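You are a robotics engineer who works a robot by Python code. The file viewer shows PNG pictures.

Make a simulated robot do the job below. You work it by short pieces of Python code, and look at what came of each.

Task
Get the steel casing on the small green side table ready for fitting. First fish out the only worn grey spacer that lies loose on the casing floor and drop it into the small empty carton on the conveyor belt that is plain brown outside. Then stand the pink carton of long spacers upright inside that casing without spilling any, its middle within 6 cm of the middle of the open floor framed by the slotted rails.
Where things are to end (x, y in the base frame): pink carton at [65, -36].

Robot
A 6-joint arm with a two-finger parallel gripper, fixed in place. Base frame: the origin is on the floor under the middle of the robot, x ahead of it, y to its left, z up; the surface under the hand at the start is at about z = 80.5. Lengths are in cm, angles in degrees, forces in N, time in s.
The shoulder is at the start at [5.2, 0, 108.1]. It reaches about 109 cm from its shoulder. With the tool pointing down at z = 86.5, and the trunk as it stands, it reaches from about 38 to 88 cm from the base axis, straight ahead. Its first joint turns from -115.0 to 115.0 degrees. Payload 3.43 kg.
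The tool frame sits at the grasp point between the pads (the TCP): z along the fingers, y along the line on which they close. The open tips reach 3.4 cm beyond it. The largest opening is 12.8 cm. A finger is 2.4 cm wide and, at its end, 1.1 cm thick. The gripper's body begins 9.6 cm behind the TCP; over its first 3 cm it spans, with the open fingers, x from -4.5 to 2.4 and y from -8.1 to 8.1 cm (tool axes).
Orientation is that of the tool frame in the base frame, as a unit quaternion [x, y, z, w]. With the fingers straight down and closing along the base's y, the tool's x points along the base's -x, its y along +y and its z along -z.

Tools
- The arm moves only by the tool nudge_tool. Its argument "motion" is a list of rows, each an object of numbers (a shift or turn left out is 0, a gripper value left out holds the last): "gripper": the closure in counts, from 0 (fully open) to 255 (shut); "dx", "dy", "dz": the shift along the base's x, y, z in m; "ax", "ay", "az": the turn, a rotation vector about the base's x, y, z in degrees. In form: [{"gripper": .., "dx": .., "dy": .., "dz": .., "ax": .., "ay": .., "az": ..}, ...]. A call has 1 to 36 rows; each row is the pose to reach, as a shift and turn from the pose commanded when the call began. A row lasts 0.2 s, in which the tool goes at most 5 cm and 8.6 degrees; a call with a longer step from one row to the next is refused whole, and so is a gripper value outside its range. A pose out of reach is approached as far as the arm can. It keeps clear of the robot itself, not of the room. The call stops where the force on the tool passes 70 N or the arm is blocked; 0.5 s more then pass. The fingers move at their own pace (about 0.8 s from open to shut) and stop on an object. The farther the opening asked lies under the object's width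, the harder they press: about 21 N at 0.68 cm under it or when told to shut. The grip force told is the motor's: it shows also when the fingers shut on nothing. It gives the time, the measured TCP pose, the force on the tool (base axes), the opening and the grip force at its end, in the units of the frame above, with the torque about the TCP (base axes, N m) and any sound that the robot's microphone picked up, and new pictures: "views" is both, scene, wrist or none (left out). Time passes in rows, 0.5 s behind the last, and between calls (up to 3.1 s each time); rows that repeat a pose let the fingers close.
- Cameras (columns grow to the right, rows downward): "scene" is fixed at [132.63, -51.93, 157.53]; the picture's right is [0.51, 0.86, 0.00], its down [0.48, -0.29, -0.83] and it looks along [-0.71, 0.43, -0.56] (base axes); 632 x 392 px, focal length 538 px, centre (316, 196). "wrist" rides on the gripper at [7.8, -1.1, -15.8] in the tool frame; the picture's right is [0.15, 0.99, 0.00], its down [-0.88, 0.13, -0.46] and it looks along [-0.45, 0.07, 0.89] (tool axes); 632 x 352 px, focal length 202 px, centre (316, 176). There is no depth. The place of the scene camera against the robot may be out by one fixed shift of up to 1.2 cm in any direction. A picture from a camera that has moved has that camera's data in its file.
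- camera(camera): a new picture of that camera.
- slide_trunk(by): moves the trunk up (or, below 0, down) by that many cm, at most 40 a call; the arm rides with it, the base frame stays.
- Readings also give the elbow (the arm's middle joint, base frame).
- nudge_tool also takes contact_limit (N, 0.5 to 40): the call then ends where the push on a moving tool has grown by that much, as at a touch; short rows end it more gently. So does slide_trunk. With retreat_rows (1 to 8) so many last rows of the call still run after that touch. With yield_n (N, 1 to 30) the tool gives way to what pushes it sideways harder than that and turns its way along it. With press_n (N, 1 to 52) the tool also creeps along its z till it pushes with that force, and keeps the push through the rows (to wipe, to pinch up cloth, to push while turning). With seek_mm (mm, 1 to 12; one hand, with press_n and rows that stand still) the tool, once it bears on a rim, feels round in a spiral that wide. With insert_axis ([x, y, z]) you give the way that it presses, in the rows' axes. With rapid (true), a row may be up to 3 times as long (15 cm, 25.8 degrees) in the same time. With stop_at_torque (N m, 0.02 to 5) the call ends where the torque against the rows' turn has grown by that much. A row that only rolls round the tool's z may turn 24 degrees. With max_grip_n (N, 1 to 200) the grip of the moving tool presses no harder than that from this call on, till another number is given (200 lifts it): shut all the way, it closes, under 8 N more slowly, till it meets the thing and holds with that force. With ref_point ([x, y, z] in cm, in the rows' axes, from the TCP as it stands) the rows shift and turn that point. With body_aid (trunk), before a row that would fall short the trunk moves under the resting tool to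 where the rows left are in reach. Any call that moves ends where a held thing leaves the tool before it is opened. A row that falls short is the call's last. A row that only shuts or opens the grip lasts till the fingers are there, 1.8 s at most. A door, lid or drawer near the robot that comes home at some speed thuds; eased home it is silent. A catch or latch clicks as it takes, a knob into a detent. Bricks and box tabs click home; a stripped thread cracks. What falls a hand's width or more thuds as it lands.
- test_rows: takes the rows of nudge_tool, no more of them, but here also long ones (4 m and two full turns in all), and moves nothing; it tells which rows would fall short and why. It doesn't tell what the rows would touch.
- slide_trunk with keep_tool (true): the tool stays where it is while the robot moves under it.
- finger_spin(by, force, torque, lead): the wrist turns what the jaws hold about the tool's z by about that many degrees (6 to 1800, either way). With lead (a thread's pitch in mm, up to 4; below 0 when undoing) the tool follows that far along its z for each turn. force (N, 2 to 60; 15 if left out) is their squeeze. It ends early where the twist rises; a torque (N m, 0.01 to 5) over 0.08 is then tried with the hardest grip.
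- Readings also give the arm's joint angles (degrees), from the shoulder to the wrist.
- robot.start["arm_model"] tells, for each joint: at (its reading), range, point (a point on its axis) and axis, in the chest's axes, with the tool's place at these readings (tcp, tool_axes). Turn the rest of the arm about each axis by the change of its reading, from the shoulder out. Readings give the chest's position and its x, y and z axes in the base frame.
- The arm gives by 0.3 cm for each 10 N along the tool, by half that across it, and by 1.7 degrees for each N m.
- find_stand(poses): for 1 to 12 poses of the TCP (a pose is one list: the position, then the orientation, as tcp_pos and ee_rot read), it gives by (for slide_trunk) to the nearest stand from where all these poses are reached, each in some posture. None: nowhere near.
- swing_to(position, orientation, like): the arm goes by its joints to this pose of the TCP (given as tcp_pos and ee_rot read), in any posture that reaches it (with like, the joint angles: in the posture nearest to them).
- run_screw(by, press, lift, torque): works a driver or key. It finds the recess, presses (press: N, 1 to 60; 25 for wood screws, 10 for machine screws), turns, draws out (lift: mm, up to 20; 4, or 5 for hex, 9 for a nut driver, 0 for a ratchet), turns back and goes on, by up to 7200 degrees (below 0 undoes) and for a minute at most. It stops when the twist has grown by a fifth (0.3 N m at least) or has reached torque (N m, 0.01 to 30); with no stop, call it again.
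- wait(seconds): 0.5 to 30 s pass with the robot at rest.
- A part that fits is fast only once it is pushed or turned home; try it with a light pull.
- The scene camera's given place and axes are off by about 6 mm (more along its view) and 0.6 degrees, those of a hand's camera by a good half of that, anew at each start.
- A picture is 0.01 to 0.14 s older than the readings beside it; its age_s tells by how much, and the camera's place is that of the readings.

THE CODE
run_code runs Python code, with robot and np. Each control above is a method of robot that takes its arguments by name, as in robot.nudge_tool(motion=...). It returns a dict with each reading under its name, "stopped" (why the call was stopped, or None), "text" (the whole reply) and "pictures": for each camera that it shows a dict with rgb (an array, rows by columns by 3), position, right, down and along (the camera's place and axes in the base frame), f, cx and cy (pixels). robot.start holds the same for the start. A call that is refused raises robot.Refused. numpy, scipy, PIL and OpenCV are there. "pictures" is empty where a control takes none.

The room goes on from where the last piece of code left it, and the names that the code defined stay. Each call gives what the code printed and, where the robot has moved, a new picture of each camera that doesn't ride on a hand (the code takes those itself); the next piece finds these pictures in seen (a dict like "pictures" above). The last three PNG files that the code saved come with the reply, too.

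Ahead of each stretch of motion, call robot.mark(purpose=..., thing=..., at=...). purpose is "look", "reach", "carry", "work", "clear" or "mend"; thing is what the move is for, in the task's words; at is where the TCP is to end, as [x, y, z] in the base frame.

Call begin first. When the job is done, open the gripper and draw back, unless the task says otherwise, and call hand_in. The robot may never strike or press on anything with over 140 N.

Request:
begin()

```text
The code runs in /workdir/runs/start0.
time: 0.0
tcp_pos: [56.55, 4.65, 116.72]
ee_rot: [0.0, 1.0, 0.001, 0.0]
force: [-0.3, -0.5, 0.7]
torque: [-0.01, 0.02, 0.0]
gripper_width: 12.79
finger_force: 0.1
joint angles: [-5.1, 8.1, 0.0, 97.2, 0.0, 74.6, 5.1]
elbow: [15.07, 0.92, 149.1]
trunk travel left (down, up): [-59.6, 19.4]
chest position: [5.32, -0.01, 108.23]
chest axes: [[1.0, -0.0002, 0.0], [0.0002, 1.0, 0.0], [0.0, 0.0, 1.0]]
at 0 s; pictures: scene
```

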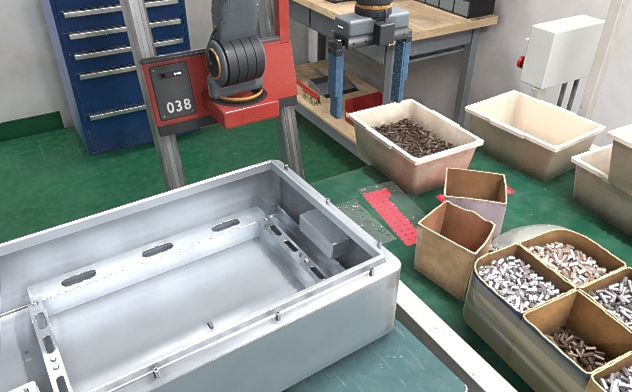

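```python
from PIL import Image
import json
print({k:v for k,v in robot.start.items() if k not in('pictures',)})
def save(p,name,scale=2,crop=None):
    im=Image.fromarray(p['rgb'].astype(np.uint8))
    if crop: im=im.crop(crop)
    im=im.resize((int(im.width*scale),int(im.height*scale)),Image.LANCZOS); im.save(name)
s=robot.camera(camera='scene'); w=robot.camera(camera='wrist')
S0=s['pictures']['scene'];W0=w['pictures']['wrist']
print({k:v for k,v in S0.items() if k!='rgb'});print({k:v for k,v in W0.items() if k!='rgb'})
save(S0,'s0.png',2.5);save(W0,'w0.png',2.5)
```

```text
{'stopped': None, 'text': 'time: 0.0\ntcp_pos: [56.55, 4.65, 116.72]\nee_rot: [0.0, 1.0, 0.001, 0.0]\nforce: [-0.3, -0.5, 0.7]\ntorque: [-0.01, 0.02, 0.0]\ngripper_width: 12.79\nfinger_force: 0.1\njoint angles: [-5.1, 8.1, 0.0, 97.2, 0.0, 74.6, 5.1]\nelbow: [15.07, 0.92, 149.1]\ntrunk travel left (down, up): [-59.6, 19.4]\nchest position: [5.32, -0.01, 108.23]\nchest axes: [[1.0, -0.0002, 0.0], [0.0002, 1.0, 0.0], [0.0, 0.0, 1.0]]', 'time': 0.0, 'tcp_pos': [56.55, 4.65, 116.72], 'ee_rot': [0.0, 1.0, 0.001, 0.0], 'force': [-0.3, -0.5, 0.7], 'torque': [-0.01, 0.02, 0.0], 'gripper_width': 12.79, 'finger_force': 0.1, 'joint angles': [-5.1, 8.1, 0.0, 97.2, 0.0, 74.6, 5.1], 'elbow': [15.07, 0.92, 149.1], 'trunk travel left (down, up)': [-59.6, 19.4], 'chest position': [5.32, -0.01, 108.23], 'chest axes': [[1.0, -0.0002, 0.0], [0.0002, 1.0, 0.0], [0.0, 0.0, 1.0]], 'arm_model': {'at': [-5.13, 8.14, 0.0, 97.22, 0.0, 74.63, 5.14], 'range': [[-112.0, 112.0], [-18.0, 155.0], [0.0, 0.0], [2.0, 147.0], [-164.0, 164.0], [-115.0, 115.0], [-172.0, 172.0]], 'point': [[0.0, 0.0, -9.99], [0.0, 0.0, 0.01], [1.78, 0.16, 12.48], [9.97, 0.89, 41.0], [23.96, 2.15, 41.4], [51.39, 4.61, 33.84], [51.39, 4.61, 26.84]], 'axis':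 [[0.0, 0.0, -1.0], [-0.0894, 0.996, 0.0], [0.0, 0.0, 0.0], [-0.0894, 0.996, 0.0], [0.9604, 0.0862, -0.2649], [-0.0894, 0.996, 0.0], [0.0001, 0.0, -1.0]], 'slides': [False, False, False, False, False, False, False], 'tcp': [51.39, 4.61, 8.74], 'tool_axes': [[-1.0, 0.0002, -0.0001], [0.0002, 1.0, 0.0], [0.0001, 0.0, -1.0]]}}
{'position': array([132.63, -51.93, 157.53]), 'right': array([0.5147, 0.8574, 0.    ]), 'down': array([ 0.4818, -0.2892, -0.8272]), 'along': array([-0.7092,  0.4258, -0.5619]), 'f': 538.5, 'cx': 316.0, 'cy': 196.0, 'age_s': 0.049}
{'position': array([ 48.84,   3.49, 132.64]), 'right': array([-1.453e-01,  9.894e-01,  6.000e-04]), 'down': array([0.8811, 0.1291, 0.455 ]), 'along': array([ 0.4501,  0.0667, -0.8904]), 'f': 202.5, 'cx': 316.0, 'cy': 176.0, 'age_s': 0.033}
at 0 s; pictures: s0.png, w0.png
```

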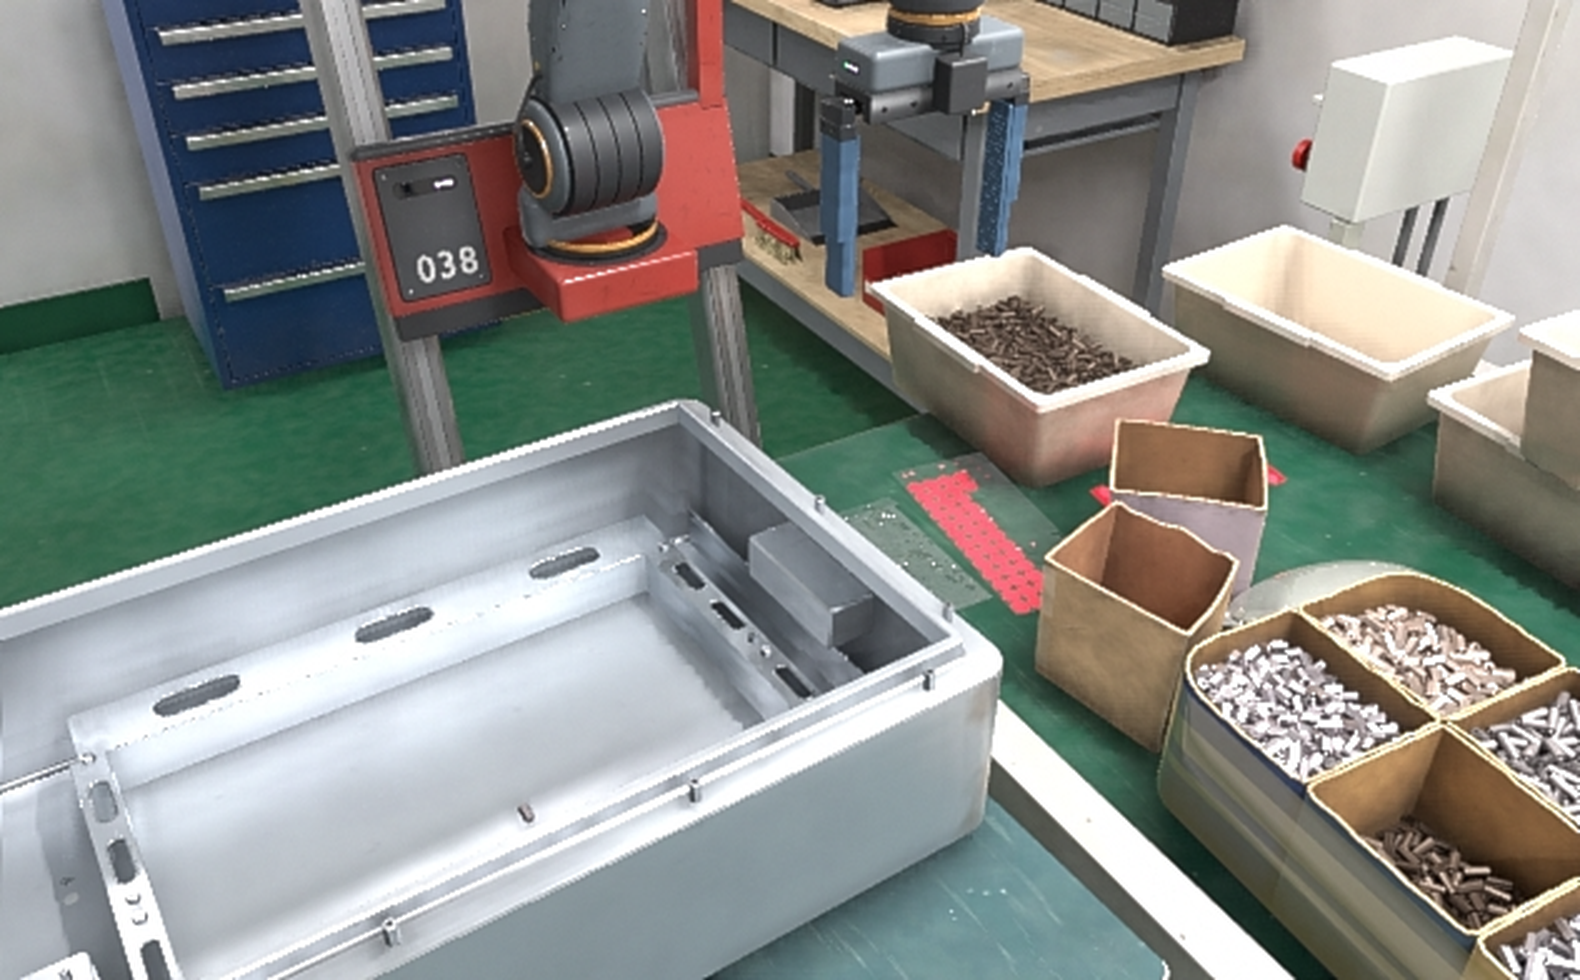

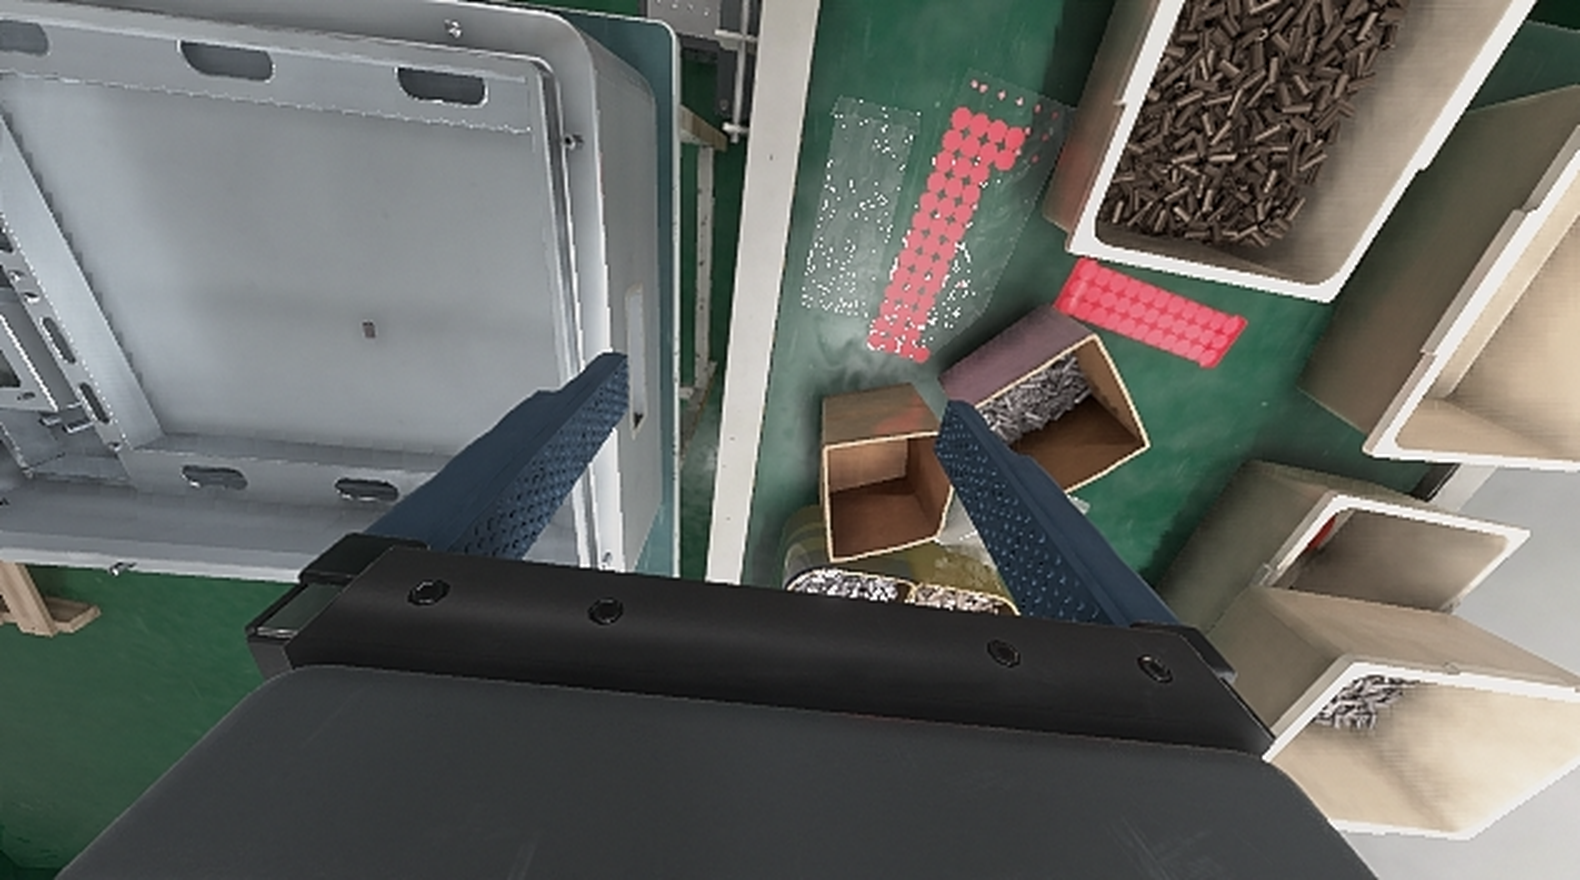

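```python
from PIL import ImageDraw
def ray(p,u,v):
    d=np.array(p['along'])+np.array(p['right'])*(u-p['cx'])/p['f']+np.array(p['down'])*(v-p['cy'])/p['f']
    return np.array(p['position'],float),d/np.linalg.norm(d)
def tri(*obs):
    A=np.zeros((3,3));b=np.zeros(3);R=[]
    for p,u,v in obs:
        o,d=ray(p,u,v);M=np.eye(3)-np.outer(d,d);A+=M;b+=M@o;R.append((o,M))
    x=np.linalg.solve(A,b)
    return np.round(x,2),[round(float(np.linalg.norm(M@(x-o))),2) for o,M in R]
def onz(p,u,v,z):
    o,d=ray(p,u,v);return np.round(o+d*(z-o[2])/d[2],2)
def proj(p,X):
    r=np.array(X,float)-p['position'];z=r@p['along']
    return np.array([p['cx']+p['f']*(r@p['right'])/z,p['cy']+p['f']*(r@p['down'])/z])
def zoom(p,name,crop,scale,step=10,pts=None):
    im=Image.fromarray(p['rgb'].astype(np.uint8)).crop(crop)
    im=im.resize((int(im.width*scale),int(im.height*scale)),Image.BICUBIC);d=ImageDraw.Draw(im)
    for u in range(-(-crop[0]//step)*step,crop[2],step):
        x=(u-crop[0])*scale;d.line([x,0,x,8],fill='yellow');d.text((x+2,8),str(u),fill='yellow')
        for v in range(-(-crop[1]//step)*step,crop[3],step):
            y=(v-crop[1])*scale;d.point([x,y],fill='cyan');d.point([x+1,y],fill='blue')
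    for v in range(-(-crop[1]//step)*step,crop[3],step):
        y=(v-crop[1])*scale;d.line([0,y,8,y],fill='yellow');d.text((10,y-4),str(v),fill='yellow')
    for q in (pts or []):
        x=(q[0]-crop[0])*scale;y=(q[1]-crop[1])*scale;d.ellipse([x-3,y-3,x+3,y+3],outline='red')
    im.save(name)
zoom(S0,'a.png',(400,155,530,310),7)
zoom(W0,'b.png',(315,110,475,240),7)
print(tri((S0,210.5,325.3),(W0,147.7,131.7)))
```

```text
(array([ 66.84, -34.  ,  85.38]), [0.09, 0.09])
at 0 s; pictures: a.png, b.png
```

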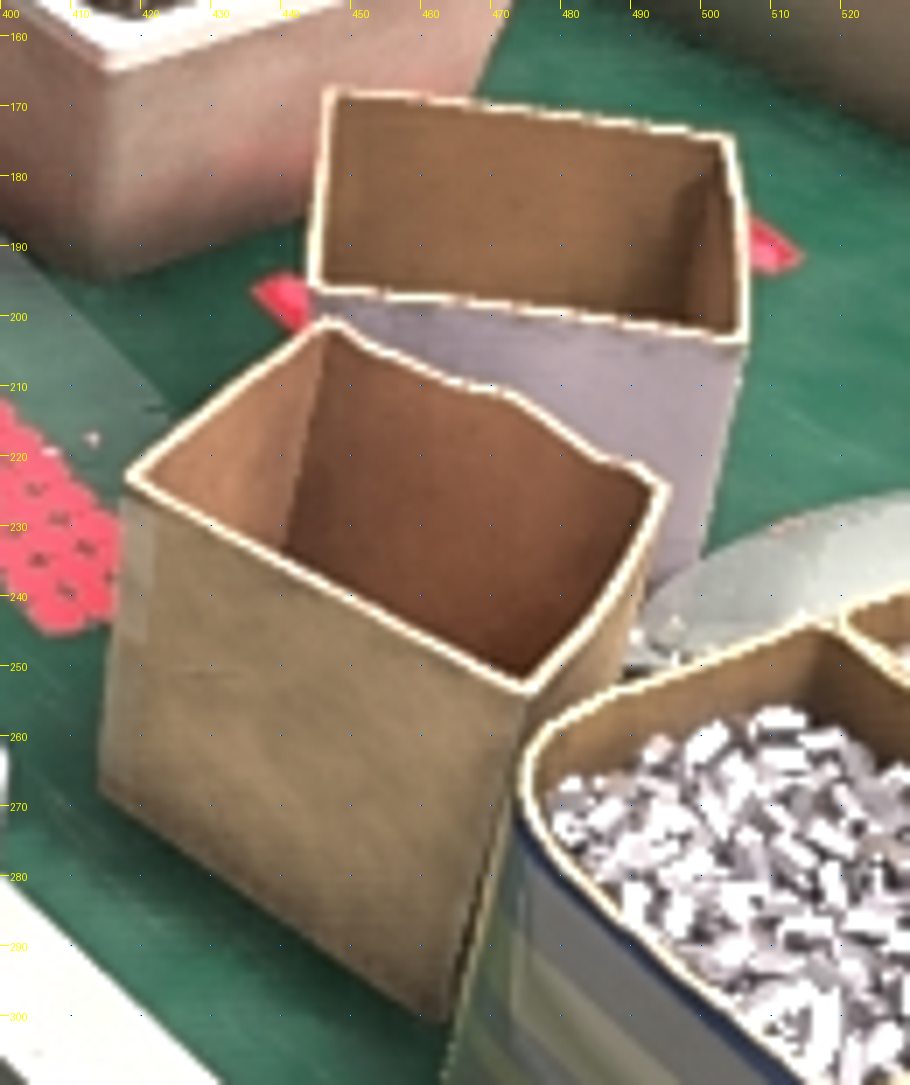

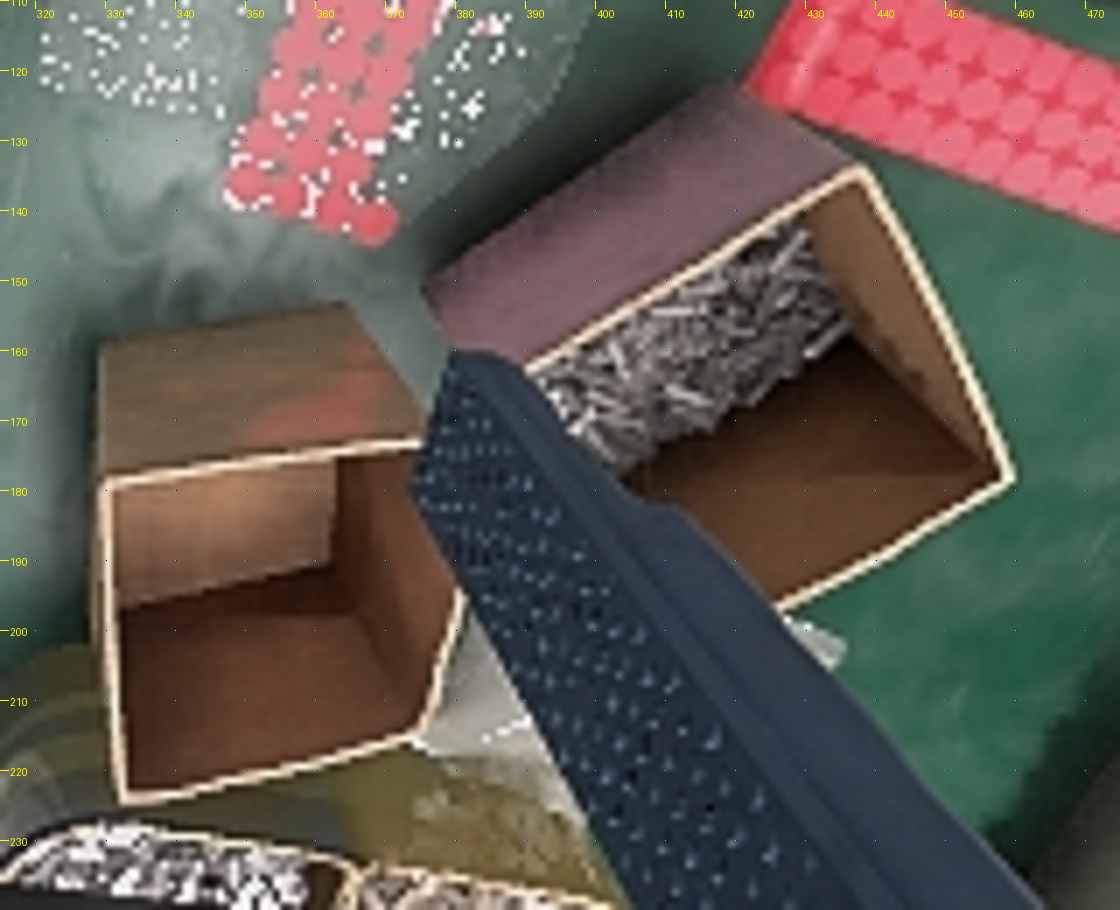

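```python
print('A',tri((S0,418.3,223),(W0,330,179.3)))
print('D',tri((S0,475.3,253.3),(W0,332.7,224)))
print('C',tri((S0,494.7,224.6),(W0,375,215)))
print('Abot',tri((S0,414,267.5),(W0,329,159)))
print('P2',tri((S0,504,174.7),(W0,437.7,134.3)))
print('P3',tri((S0,506,203.3),(W0,459.3,178.3)))
for z in (93,94,95):
  print(z,[onz(S0,*q,z) for q in [(447,168.3),(504,174.7),(506,203.3),(444.7,196)]])
print('pink bottom',onz(W0,375.3,151.3,80.5),onz(W0,419,121.5,80.5))
print('brown bottom',onz(W0,329,159,80.5),onz(W0,364,153,80.5))
zoom(S0,'a.png',(0,150,420,392),3.6,20)
zoom(W0,'b.png',(0,0,300,250),5,20)
```

```text
A (array([69.46,  9.76, 92.64]), [0.06, 0.06])
D (array([82.08, 12.76, 92.56]), [0.12, 0.12])
C (array([77.68, 22.48, 92.6 ]), [0.05, 0.05])
Abot (array([69.44, 10.24, 80.59]), [0.07, 0.07])
P2 (array([60.1 , 38.6 , 86.93]), [5.26, 5.26])
P3 (array([66.76, 41.55, 85.95]), [1.92, 1.92])
93 [array([56.99, 28.74, 93.  ]), array([65.74, 37.89, 93.  ]), array([73.96, 29.63, 93.  ]), array([65.31, 20.5 , 93.  ])]
94 [array([58.16, 27.49, 94.  ]), array([66.77, 36.5 , 94.  ]), array([74.87, 28.37, 94.  ]), array([66.35, 19.38, 94.  ])]
95 [array([59.33, 26.24, 95.  ]), array([67.81, 35.11, 95.  ]), array([75.78, 27.11, 95.  ]), array([67.4 , 18.26, 95.  ])]
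pink bottom [65.38 22.27 80.5 ] [56.   31.05 80.5 ]
brown bottom [69.44 10.19 80.5 ] [66.31 19.35 80.5 ]
at 0 s; pictures: a.png, b.png
```

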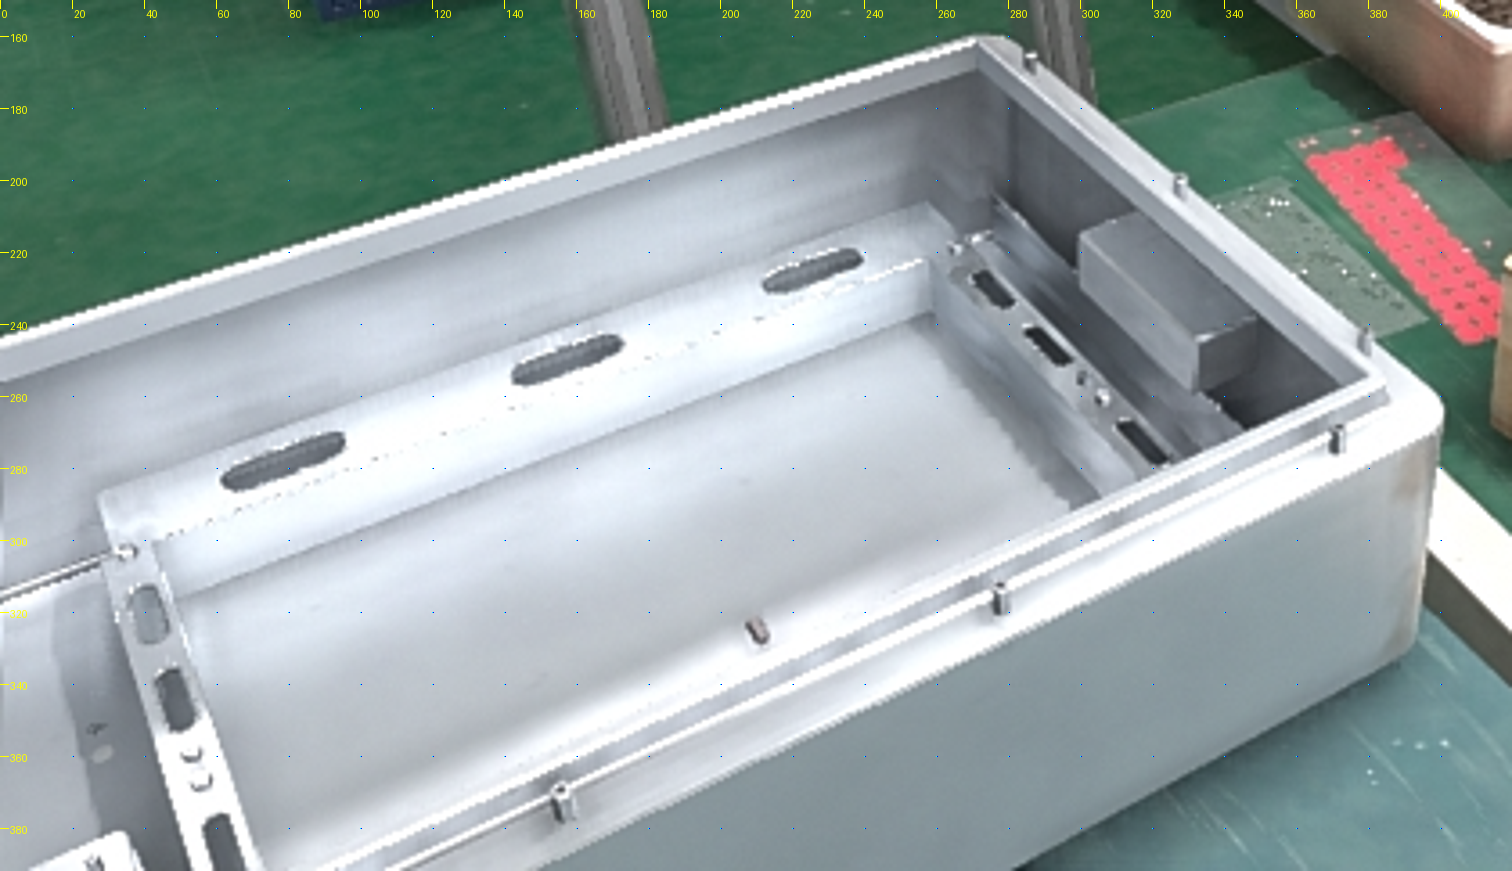

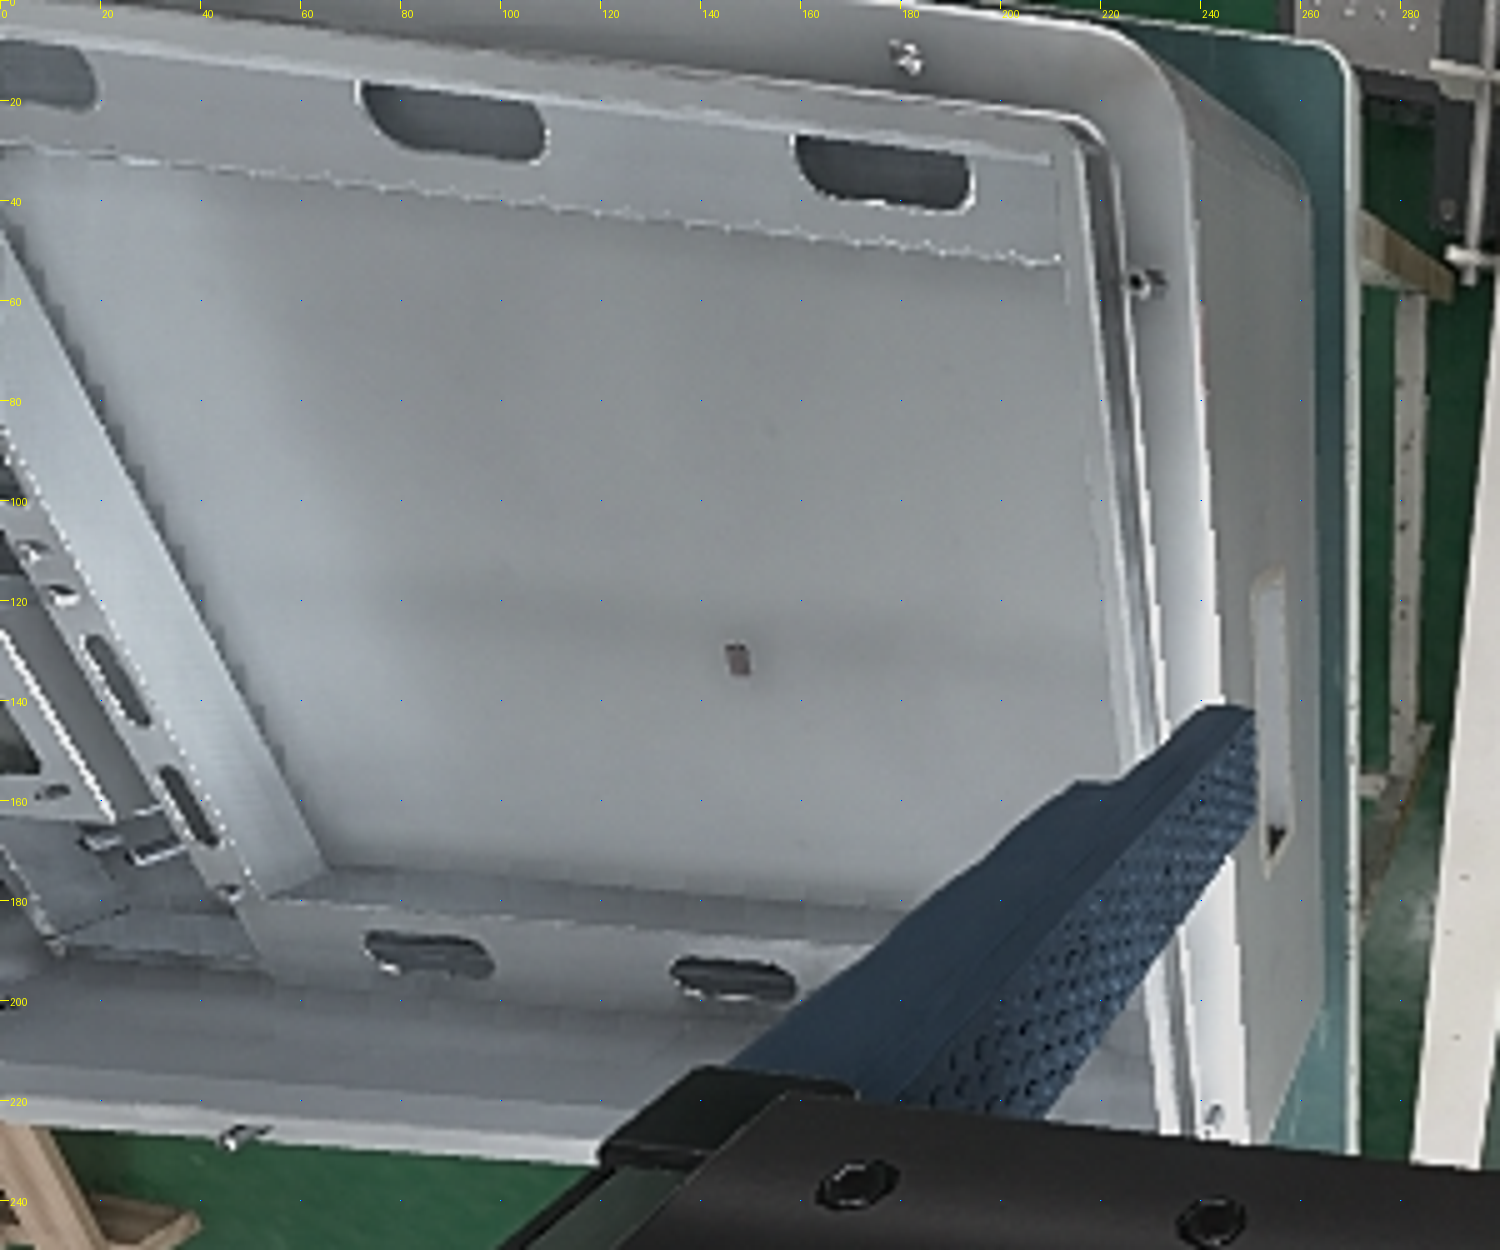

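```python
print('P1',tri((S0,447,168.3),(W0,437.7,134.3)))
print('P2',tri((S0,504,174.7),(W0,459.3,178.3)))
for z in (91.5,92,92.5):
  print(z,[onz(S0,*q,z) for q in [(447,168.3),(504,174.7),(506,203.3),(444.7,196)]])
print('B',onz(S0,446.8,201,92.6))
print('stud',tri((S0,286.5,165),(W0,227.5,56.5)))
print('stud2',tri((S0,379.5,242),(W0,242.5,223)))
print('stud3',tri((S0,155.5,369),(W0,46,227.5)))
print('rim corner',tri((S0,273,160.5),(W0,217,24)))
print('slot',tri((S0,239,221),(W0,194.5,37)), tri((S0,173,245),(W0,109.5,27)))
for q in [(259,237),(49,316),(306,288),(73,390)]: print(onz(S0,*q,85))
for q in [(66,174),(180,182),(0,45)]: print(onz(W0,*q,85))
for q in [(273,160.5),(383,256),(0,243),(100,388)]: print(onz(S0,*q,102))
zoom(S0,'a.png',(198,313,224,337),30,2)
zoom(W0,'b.png',(135,120,161,144),30,2)
```

```text
P1 (array([56.27, 29.49, 92.38]), [0.02, 0.02])
P2 (array([65.15, 38.58, 92.39]), [0.1, 0.1])
91.5 [array([55.23, 30.62, 91.5 ]), array([64.18, 39.98, 91.5 ]), array([72.6 , 31.53, 91.5 ]), array([63.75, 22.19, 91.5 ])]
92 [array([55.82, 29.99, 92.  ]), array([64.7 , 39.28, 92.  ]), array([73.05, 30.9 , 92.  ]), array([64.27, 21.63, 92.  ])]
92.5 [array([56.4 , 29.37, 92.5 ]), array([65.22, 38.59, 92.5 ]), array([73.51, 30.27, 92.5 ]), array([64.79, 21.06, 92.5 ])]
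B [66.55 20.04 92.6 ]
stud (array([ 48.67,  -8.53, 101.1 ]), [0.0, 0.0])
stud2 (array([ 77.88,  -7.01, 100.61]), [0.27, 0.27])
stud3 (array([ 84.33, -46.56, 100.92]), [0.12, 0.12])
rim corner (array([ 45.2 ,  -9.82, 100.79]), [0.03, 0.03])
slot (array([ 46.3 , -18.87,  89.23]), [0.17, 0.17]) (array([ 46.95, -33.43,  89.26]), [0.2, 0.2])
[ 48.25 -15.6   85.  ]
[ 49.33 -58.13  85.  ]
[ 66.99 -14.75  85.  ]
[ 67.86 -57.44  85.  ]
[ 81.86 -58.    85.  ]
[ 80.   -28.76  85.  ]
[ 53.13 -59.22  85.  ]
[ 47.04 -10.73 102.  ]
[ 82.41  -9.46 102.  ]
[ 47.76 -60.91 102.  ]
[ 84.42 -53.31 102.  ]
at 0 s; pictures: a.png, b.png
```

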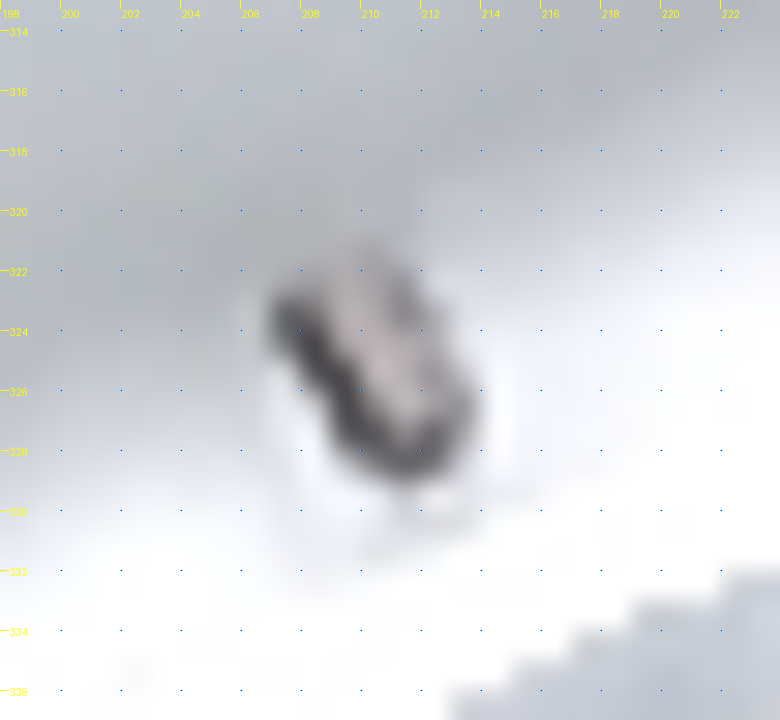

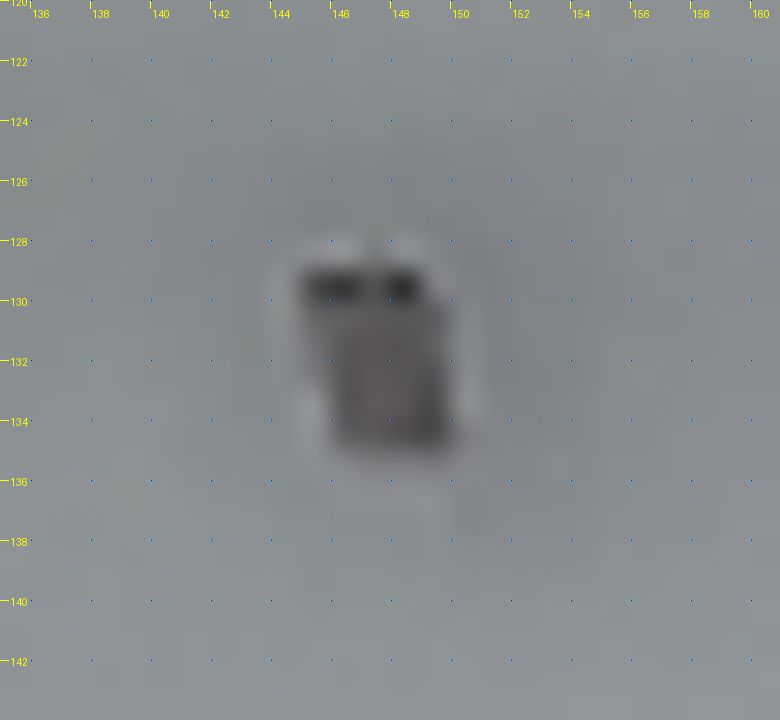

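```python
from scipy.spatial.transform import Rotation as Rot
from scipy.interpolate import PchipInterpolator
print(onz(S0,209.3,323,85.4),onz(S0,211.6,327,85.4)); print(onz(W0,147.2,129.3,85.4),onz(W0,148.2,134.6,85.4))
state={'pos':np.array(robot.start['tcp_pos']),'rot':Rot.from_quat(robot.start['ee_rot']),'g':0}
R0=Rot.from_quat([0,1,0,0])
def yawR(y): return Rot.from_euler('z',y,degrees=True)*R0
def path_rows(wps,R=None,g=None,vmax=4.2,wmax=7.5,blend=4,nmin=3,gspan=(0,1),rspan=(0,1)):
    P=[state['pos']]+[np.array(w,float) for w in wps]
    pts=[P[0]]
    for i in range(1,len(P)-1):
        a,b,c=P[i-1],P[i],P[i+1]
        bl=blend[i-1] if hasattr(blend,'__len__') else blend
        l1=np.linalg.norm(b-a);l2=np.linalg.norm(c-b)
        p0=b+(a-b)/l1*min(bl,l1*(0.9 if i==1 else .5));p2=b+(c-b)/l2*min(bl,l2*(0.9 if i==len(P)-2 else .5))
        for t in np.linspace(0,1,15): pts.append((1-t)**2*p0+2*t*(1-t)*b+t*t*p2)
    pts.append(P[-1]);pts=np.array(pts)
    s=np.r_[0,np.cumsum(np.linalg.norm(np.diff(pts,axis=0),axis=1))];L=s[-1]
    rv=np.degrees((R*state['rot'].inv()).as_rotvec()) if R is not None else np.zeros(3)
    for n in range(nmin,37):
        t=(np.arange(n)+.5)/n;v=np.minimum(1,np.minimum(t,1-t)/0.25);v=np.sin(v*np.pi/2);u=np.cumsum(v)/v.sum()
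        ur=np.clip((u-rspan[0])/(rspan[1]-rspan[0]),0,1)
        if np.max(np.diff(np.r_[0,u]))*L<=vmax and np.max(np.diff(np.r_[0,ur]))*np.linalg.norm(rv)<=wmax: break
    rows=[]
    for k,kr in zip(u,ur):
        p=np.array([np.interp(k*L,s,pts[:,j]) for j in range(3)])-state['pos']
        r=dict(dx=p[0]/100,dy=p[1]/100,dz=p[2]/100,ax=rv[0]*kr,ay=rv[1]*kr,az=rv[2]*kr)
        if g is not None: r['gripper']=state['g']+(g-state['g'])*np.clip((k-gspan[0])/(gspan[1]-gspan[0]),0,1)
        rows.append({a:float(b) for a,b in r.items()})
    return rows
def go(wps,R=None,g=None,views=None,extra={},**kw):
    rows=path_rows(wps,R,g,**kw)
    args=dict(motion=rows,**extra)
    if views: args['views']=views
    r=robot.nudge_tool(**args)
    if r['stopped']:
        state['pos']=np.array(r['tcp_pos']);state['rot']=Rot.from_quat(r['ee_rot'])
    else:
        state['pos']=np.array(wps[-1],float)
        if R is not None: state['rot']=R
    if g is not None: state['g']=g
    print(len(rows),'rows');print(r['text']);return r
print(robot.test_rows(motion=path_rows([[66.8,-33,113],[66.8,-34,88.5]],yawR(-8)))['text'])
print(robot.find_stand(poses=[[66.8,-34,88.5]+list(yawR(-8).as_quat()),[74,16,95]+list(yawR(0).as_quat()),[65,30,88]+list(yawR(45).as_quat()),[65,0,115]+list(yawR(45).as_quat())])['text'])
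```

```text
[ 66.16 -34.04  85.4 ] [ 67.24 -34.05  85.4 ]
[ 66.3  -33.88  85.4 ] [ 67.58 -33.94  85.4 ]
every row is in reach
by: 0.0
at 0 s; pictures: scene
```

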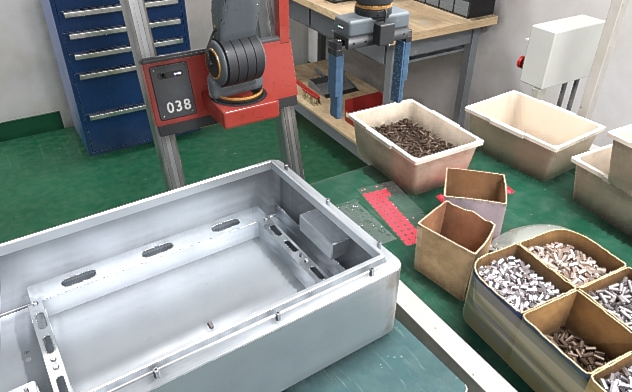

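```python
robot.mark(purpose='reach',thing='worn grey spacer',at=[66.8,-34,88.6])
r=go([[66.8,-34,111],[66.8,-34,93.5]],yawR(0),g=185,blend=13,views='both')
W1=r['pictures']['wrist'];S1=r['pictures']['scene']
save(W1,'w.png',2.5)
print(proj(W1,[66.84,-34,85.4]))
```

```text
16 rows
time: 3.8
tcp_pos: [66.72, -34.07, 93.79]
ee_rot: [0.001, 1.0, 0.0, 0.001]
force: [-0.2, -0.1, 0.6]
torque: [0.02, 0.02, -0.03]
gripper_width: 3.7
finger_force: 0.0
joint angles: [28.9, 43.1, 0.0, 76.5, 0.0, 60.3, -28.8]
elbow: [32.98, -15.31, 135.79]
joints allow a turn about the tool's z of: [200.0, -140.0]
trunk travel left (down, up): [-59.6, 19.4]
chest position: [5.32, -0.02, 108.24]
chest axes: [[1.0, 0.0, 0.0], [0.0, 1.0, 0.0001], [0.0, -0.0001, 1.0]]
[316.49552431 145.65363805]
at 4 s; pictures: scene, w.png
```

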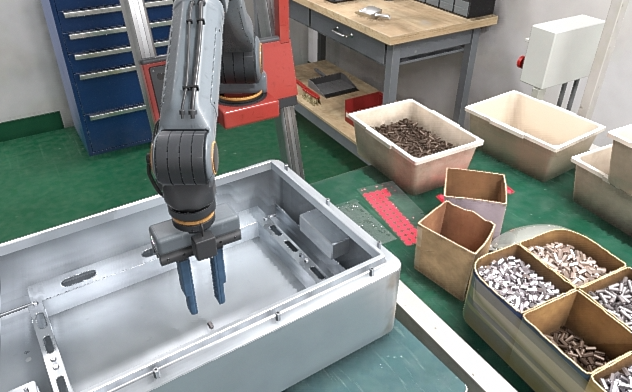

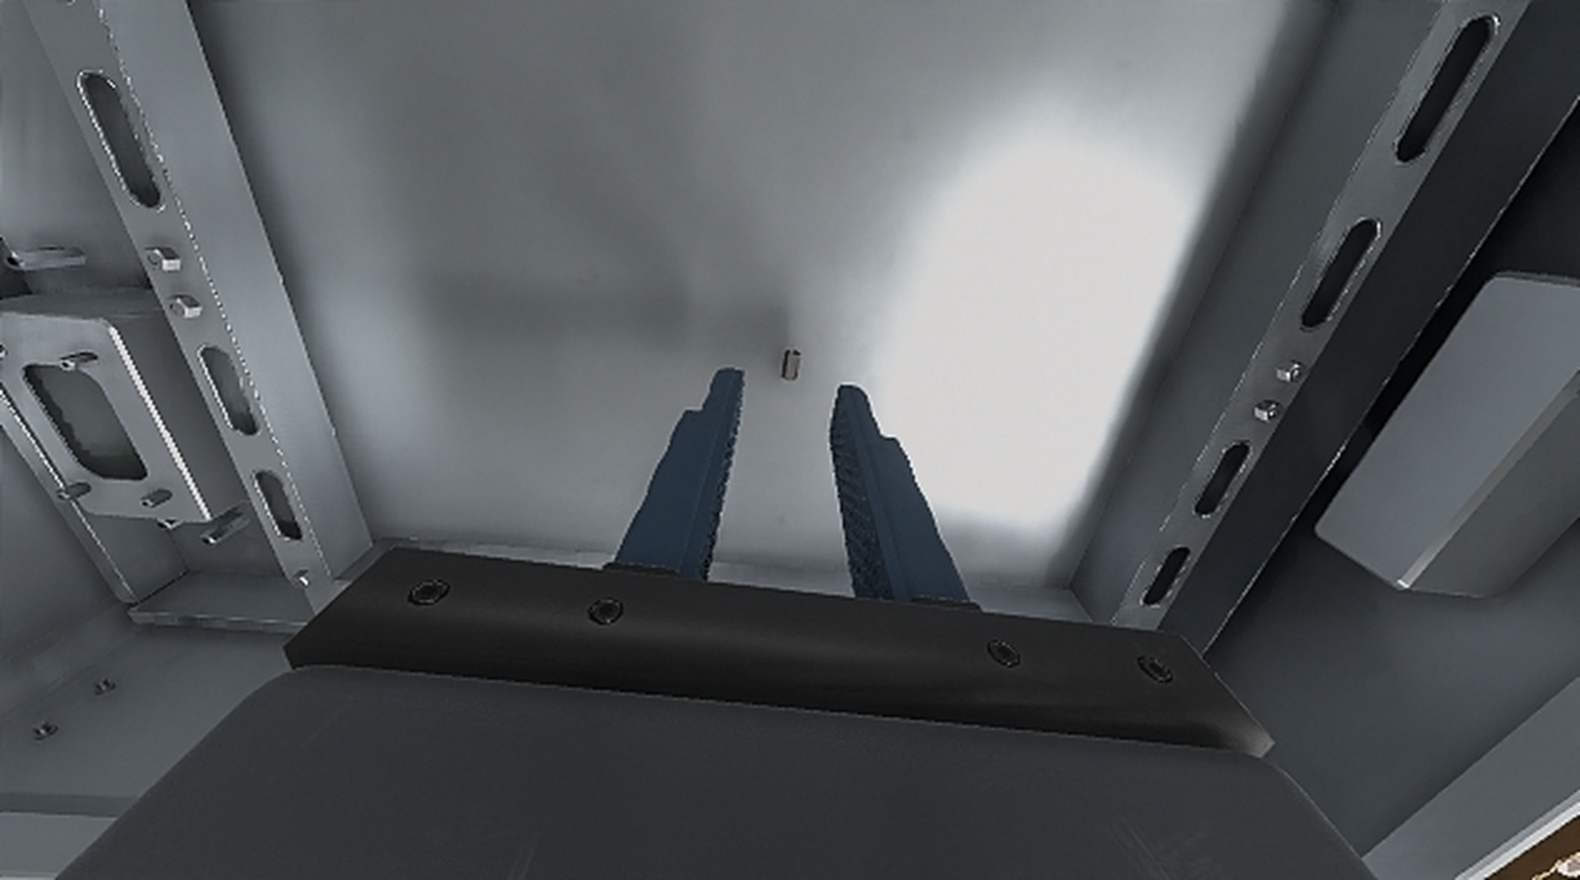

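```python
rr=robot.camera(camera='wrist');W1=rr['pictures']['wrist'];print(rr['text'],W1['position'])
tp=np.array(r['tcp_pos'])
pts=[proj(W1,tp+np.array([sx*1.2,sy*1.85,-3.4])) for sx in(-1,1) for sy in(-1,1)]
zoom(W1,'a.png',(280,125,355,185),14,5,pts)
pts=[proj(S1,tp+np.array([sx*1.2,sy*1.85,-3.4])) for sx in(-1,1) for sy in(-1,1)]
zoom(S1,'b.png',(170,280,245,340),14,5,pts)
print(tri((S0,210.5,325.3),(W0,147.7,131.9),(W1,316.5,145.8)))
```

```text
taken [ 58.82 -35.2  109.4 ]
(array([ 66.87, -34.  ,  85.4 ]), [0.1, 0.1, 0.01])
at 4 s; pictures: a.png, b.png
```

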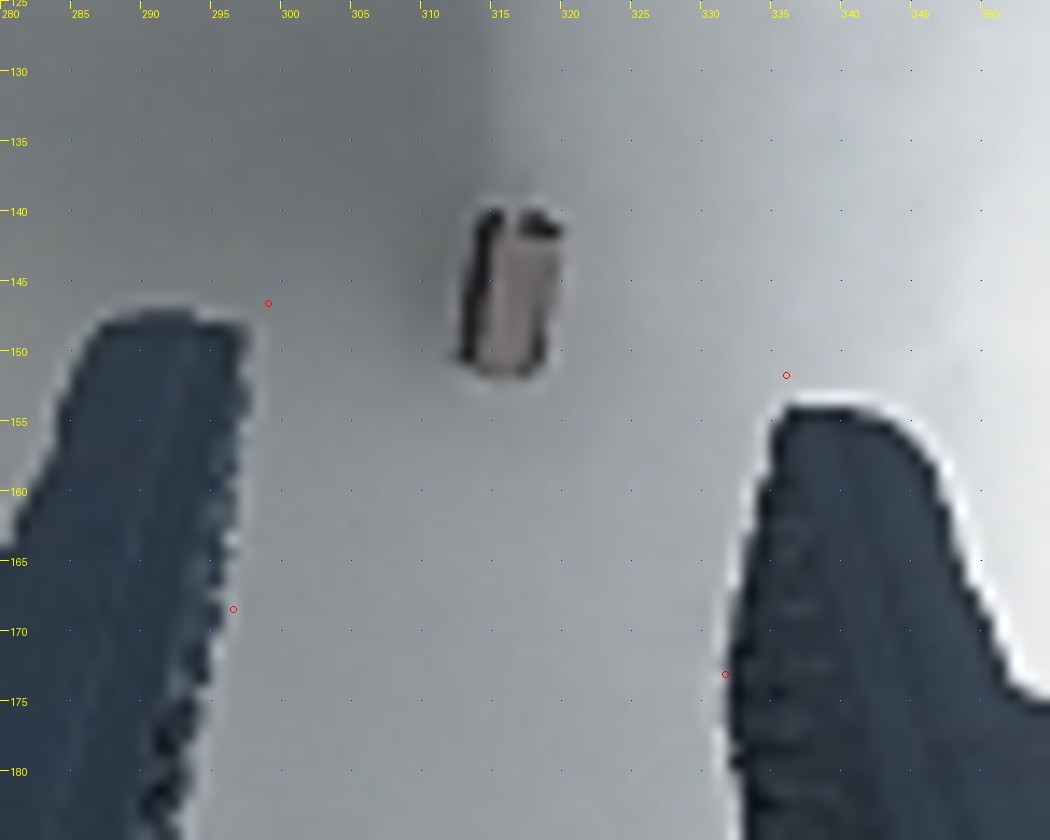

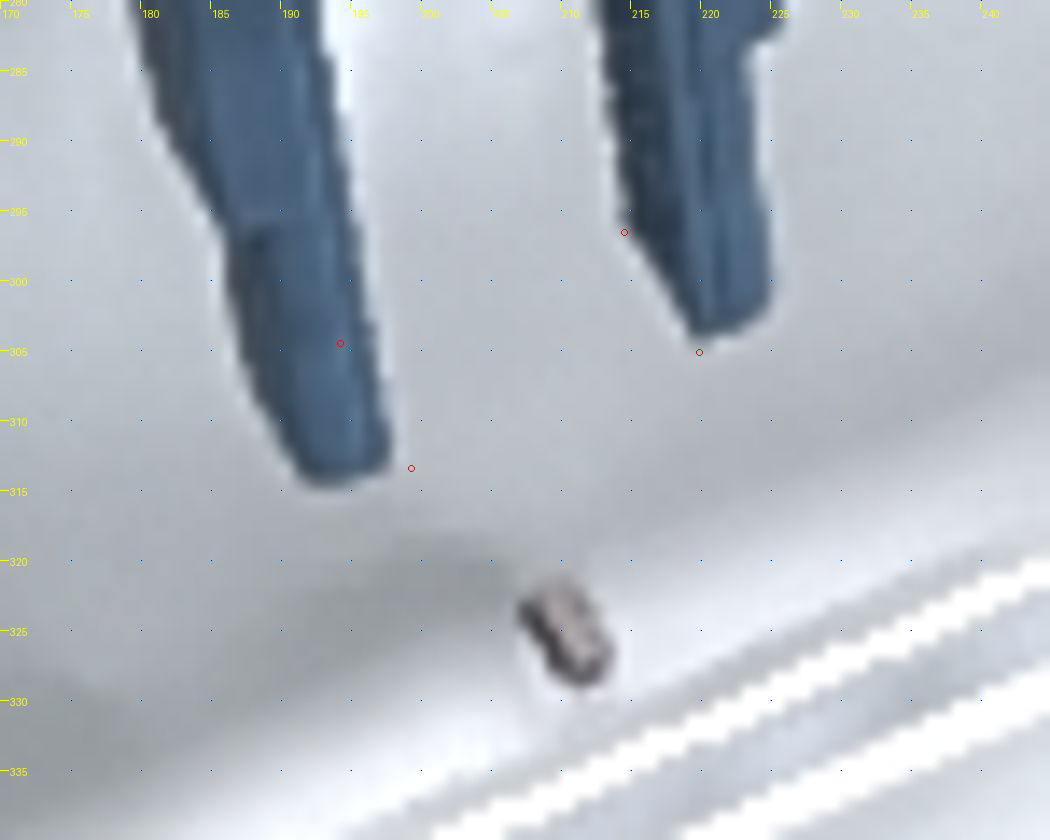

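```python
robot.mark(purpose='reach',thing='worn grey spacer',at=[66.85,-33.97,88.45])
r=go([[66.85,-33.97,88.45]],yawR(0),g=210,vmax=0.8,views='both',extra=dict(contact_limit=3))
W2=r['pictures']['wrist'];S2=r['pictures']['scene']
zoom(W2,'a.png',(280,130,355,190),12,5);zoom(S2,'b.png',(175,290,250,350),12,5)
```

```text
8 rows
time: 6.3
tcp_pos: [66.78, -33.93, 88.56]
ee_rot: [0.001, 1.0, 0.0, 0.0]
force: [-0.2, -0.6, 0.8]
torque: [-0.04, 0.01, -0.03]
gripper_width: 2.29
finger_force: 0.0
joint angles: [28.8, 46.7, 0.0, 77.6, -0.1, 55.6, -28.7]
elbow: [34.62, -16.1, 134.08]
joints allow a turn about the tool's z of: [200.0, -140.0]
trunk travel left (down, up): [-59.6, 19.4]
chest position: [5.33, -0.01, 108.23]
chest axes: [[1.0, 0.0, -0.0001], [0.0, 1.0, 0.0], [0.0001, 0.0, 1.0]]
at 6 s; pictures: scene, a.png, b.png
```

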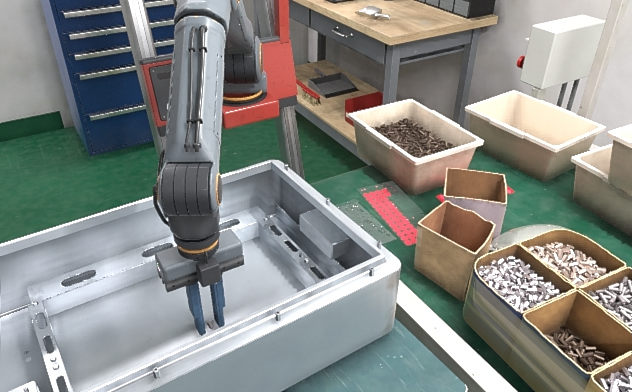

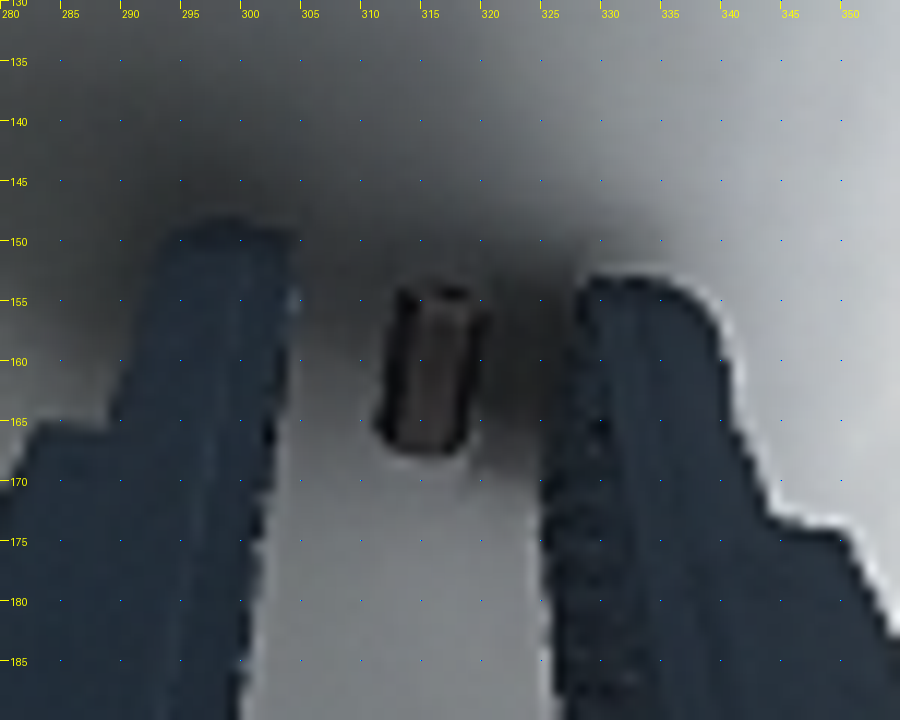

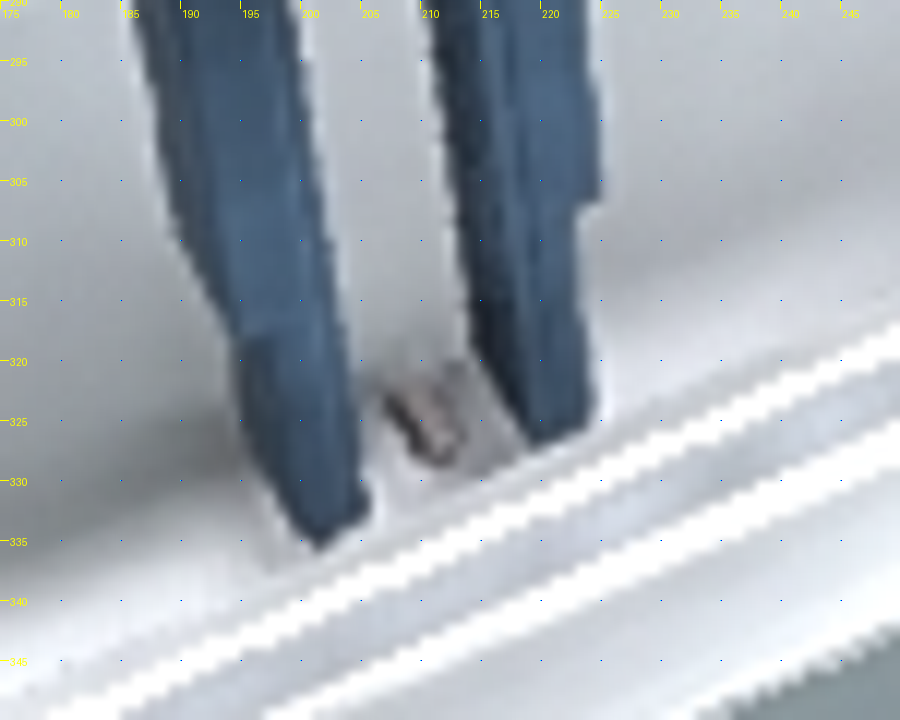

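```python
robot.mark(purpose='reach',thing='worn grey spacer',at=[66.85,-33.97,88.35])
r=robot.nudge_tool(motion=[dict(dz=-0.001,gripper=225),dict(dz=-0.001,gripper=255),dict(dz=-0.001,gripper=255)],views='both',max_grip_n=15)
state['pos']=state['pos']+[0,0,-0.1];state['g']=255
print(r['text'])
W2=r['pictures']['wrist'];S2=r['pictures']['scene']
zoom(W2,'a.png',(280,130,355,190),12,5);zoom(S2,'b.png',(175,290,250,350),12,5)
```

```text
time: 7.8
tcp_pos: [66.95, -33.98, 88.45]
ee_rot: [0.001, 1.0, 0.001, 0.0]
force: [0.0, -0.3, 0.4]
mean force: [0.24, 0.3, 0.36]
torque: [0.0, 0.0, 0.0]
gripper_width: 0.72
finger_force: 16.6
joint angles: [28.9, 46.8, 0.0, 77.6, 0.0, 55.6, -28.8]
elbow: [34.63, -16.03, 133.96]
joints allow a turn about the tool's z of: [200.0, -140.0]
trunk travel left (down, up): [-59.6, 19.4]
chest position: [5.32, -0.02, 108.23]
chest axes: [[1.0, 0.0, 0.0], [0.0, 1.0, 0.0001], [0.0, -0.0001, 1.0]]
at 8 s; pictures: scene, a.png, b.png
```

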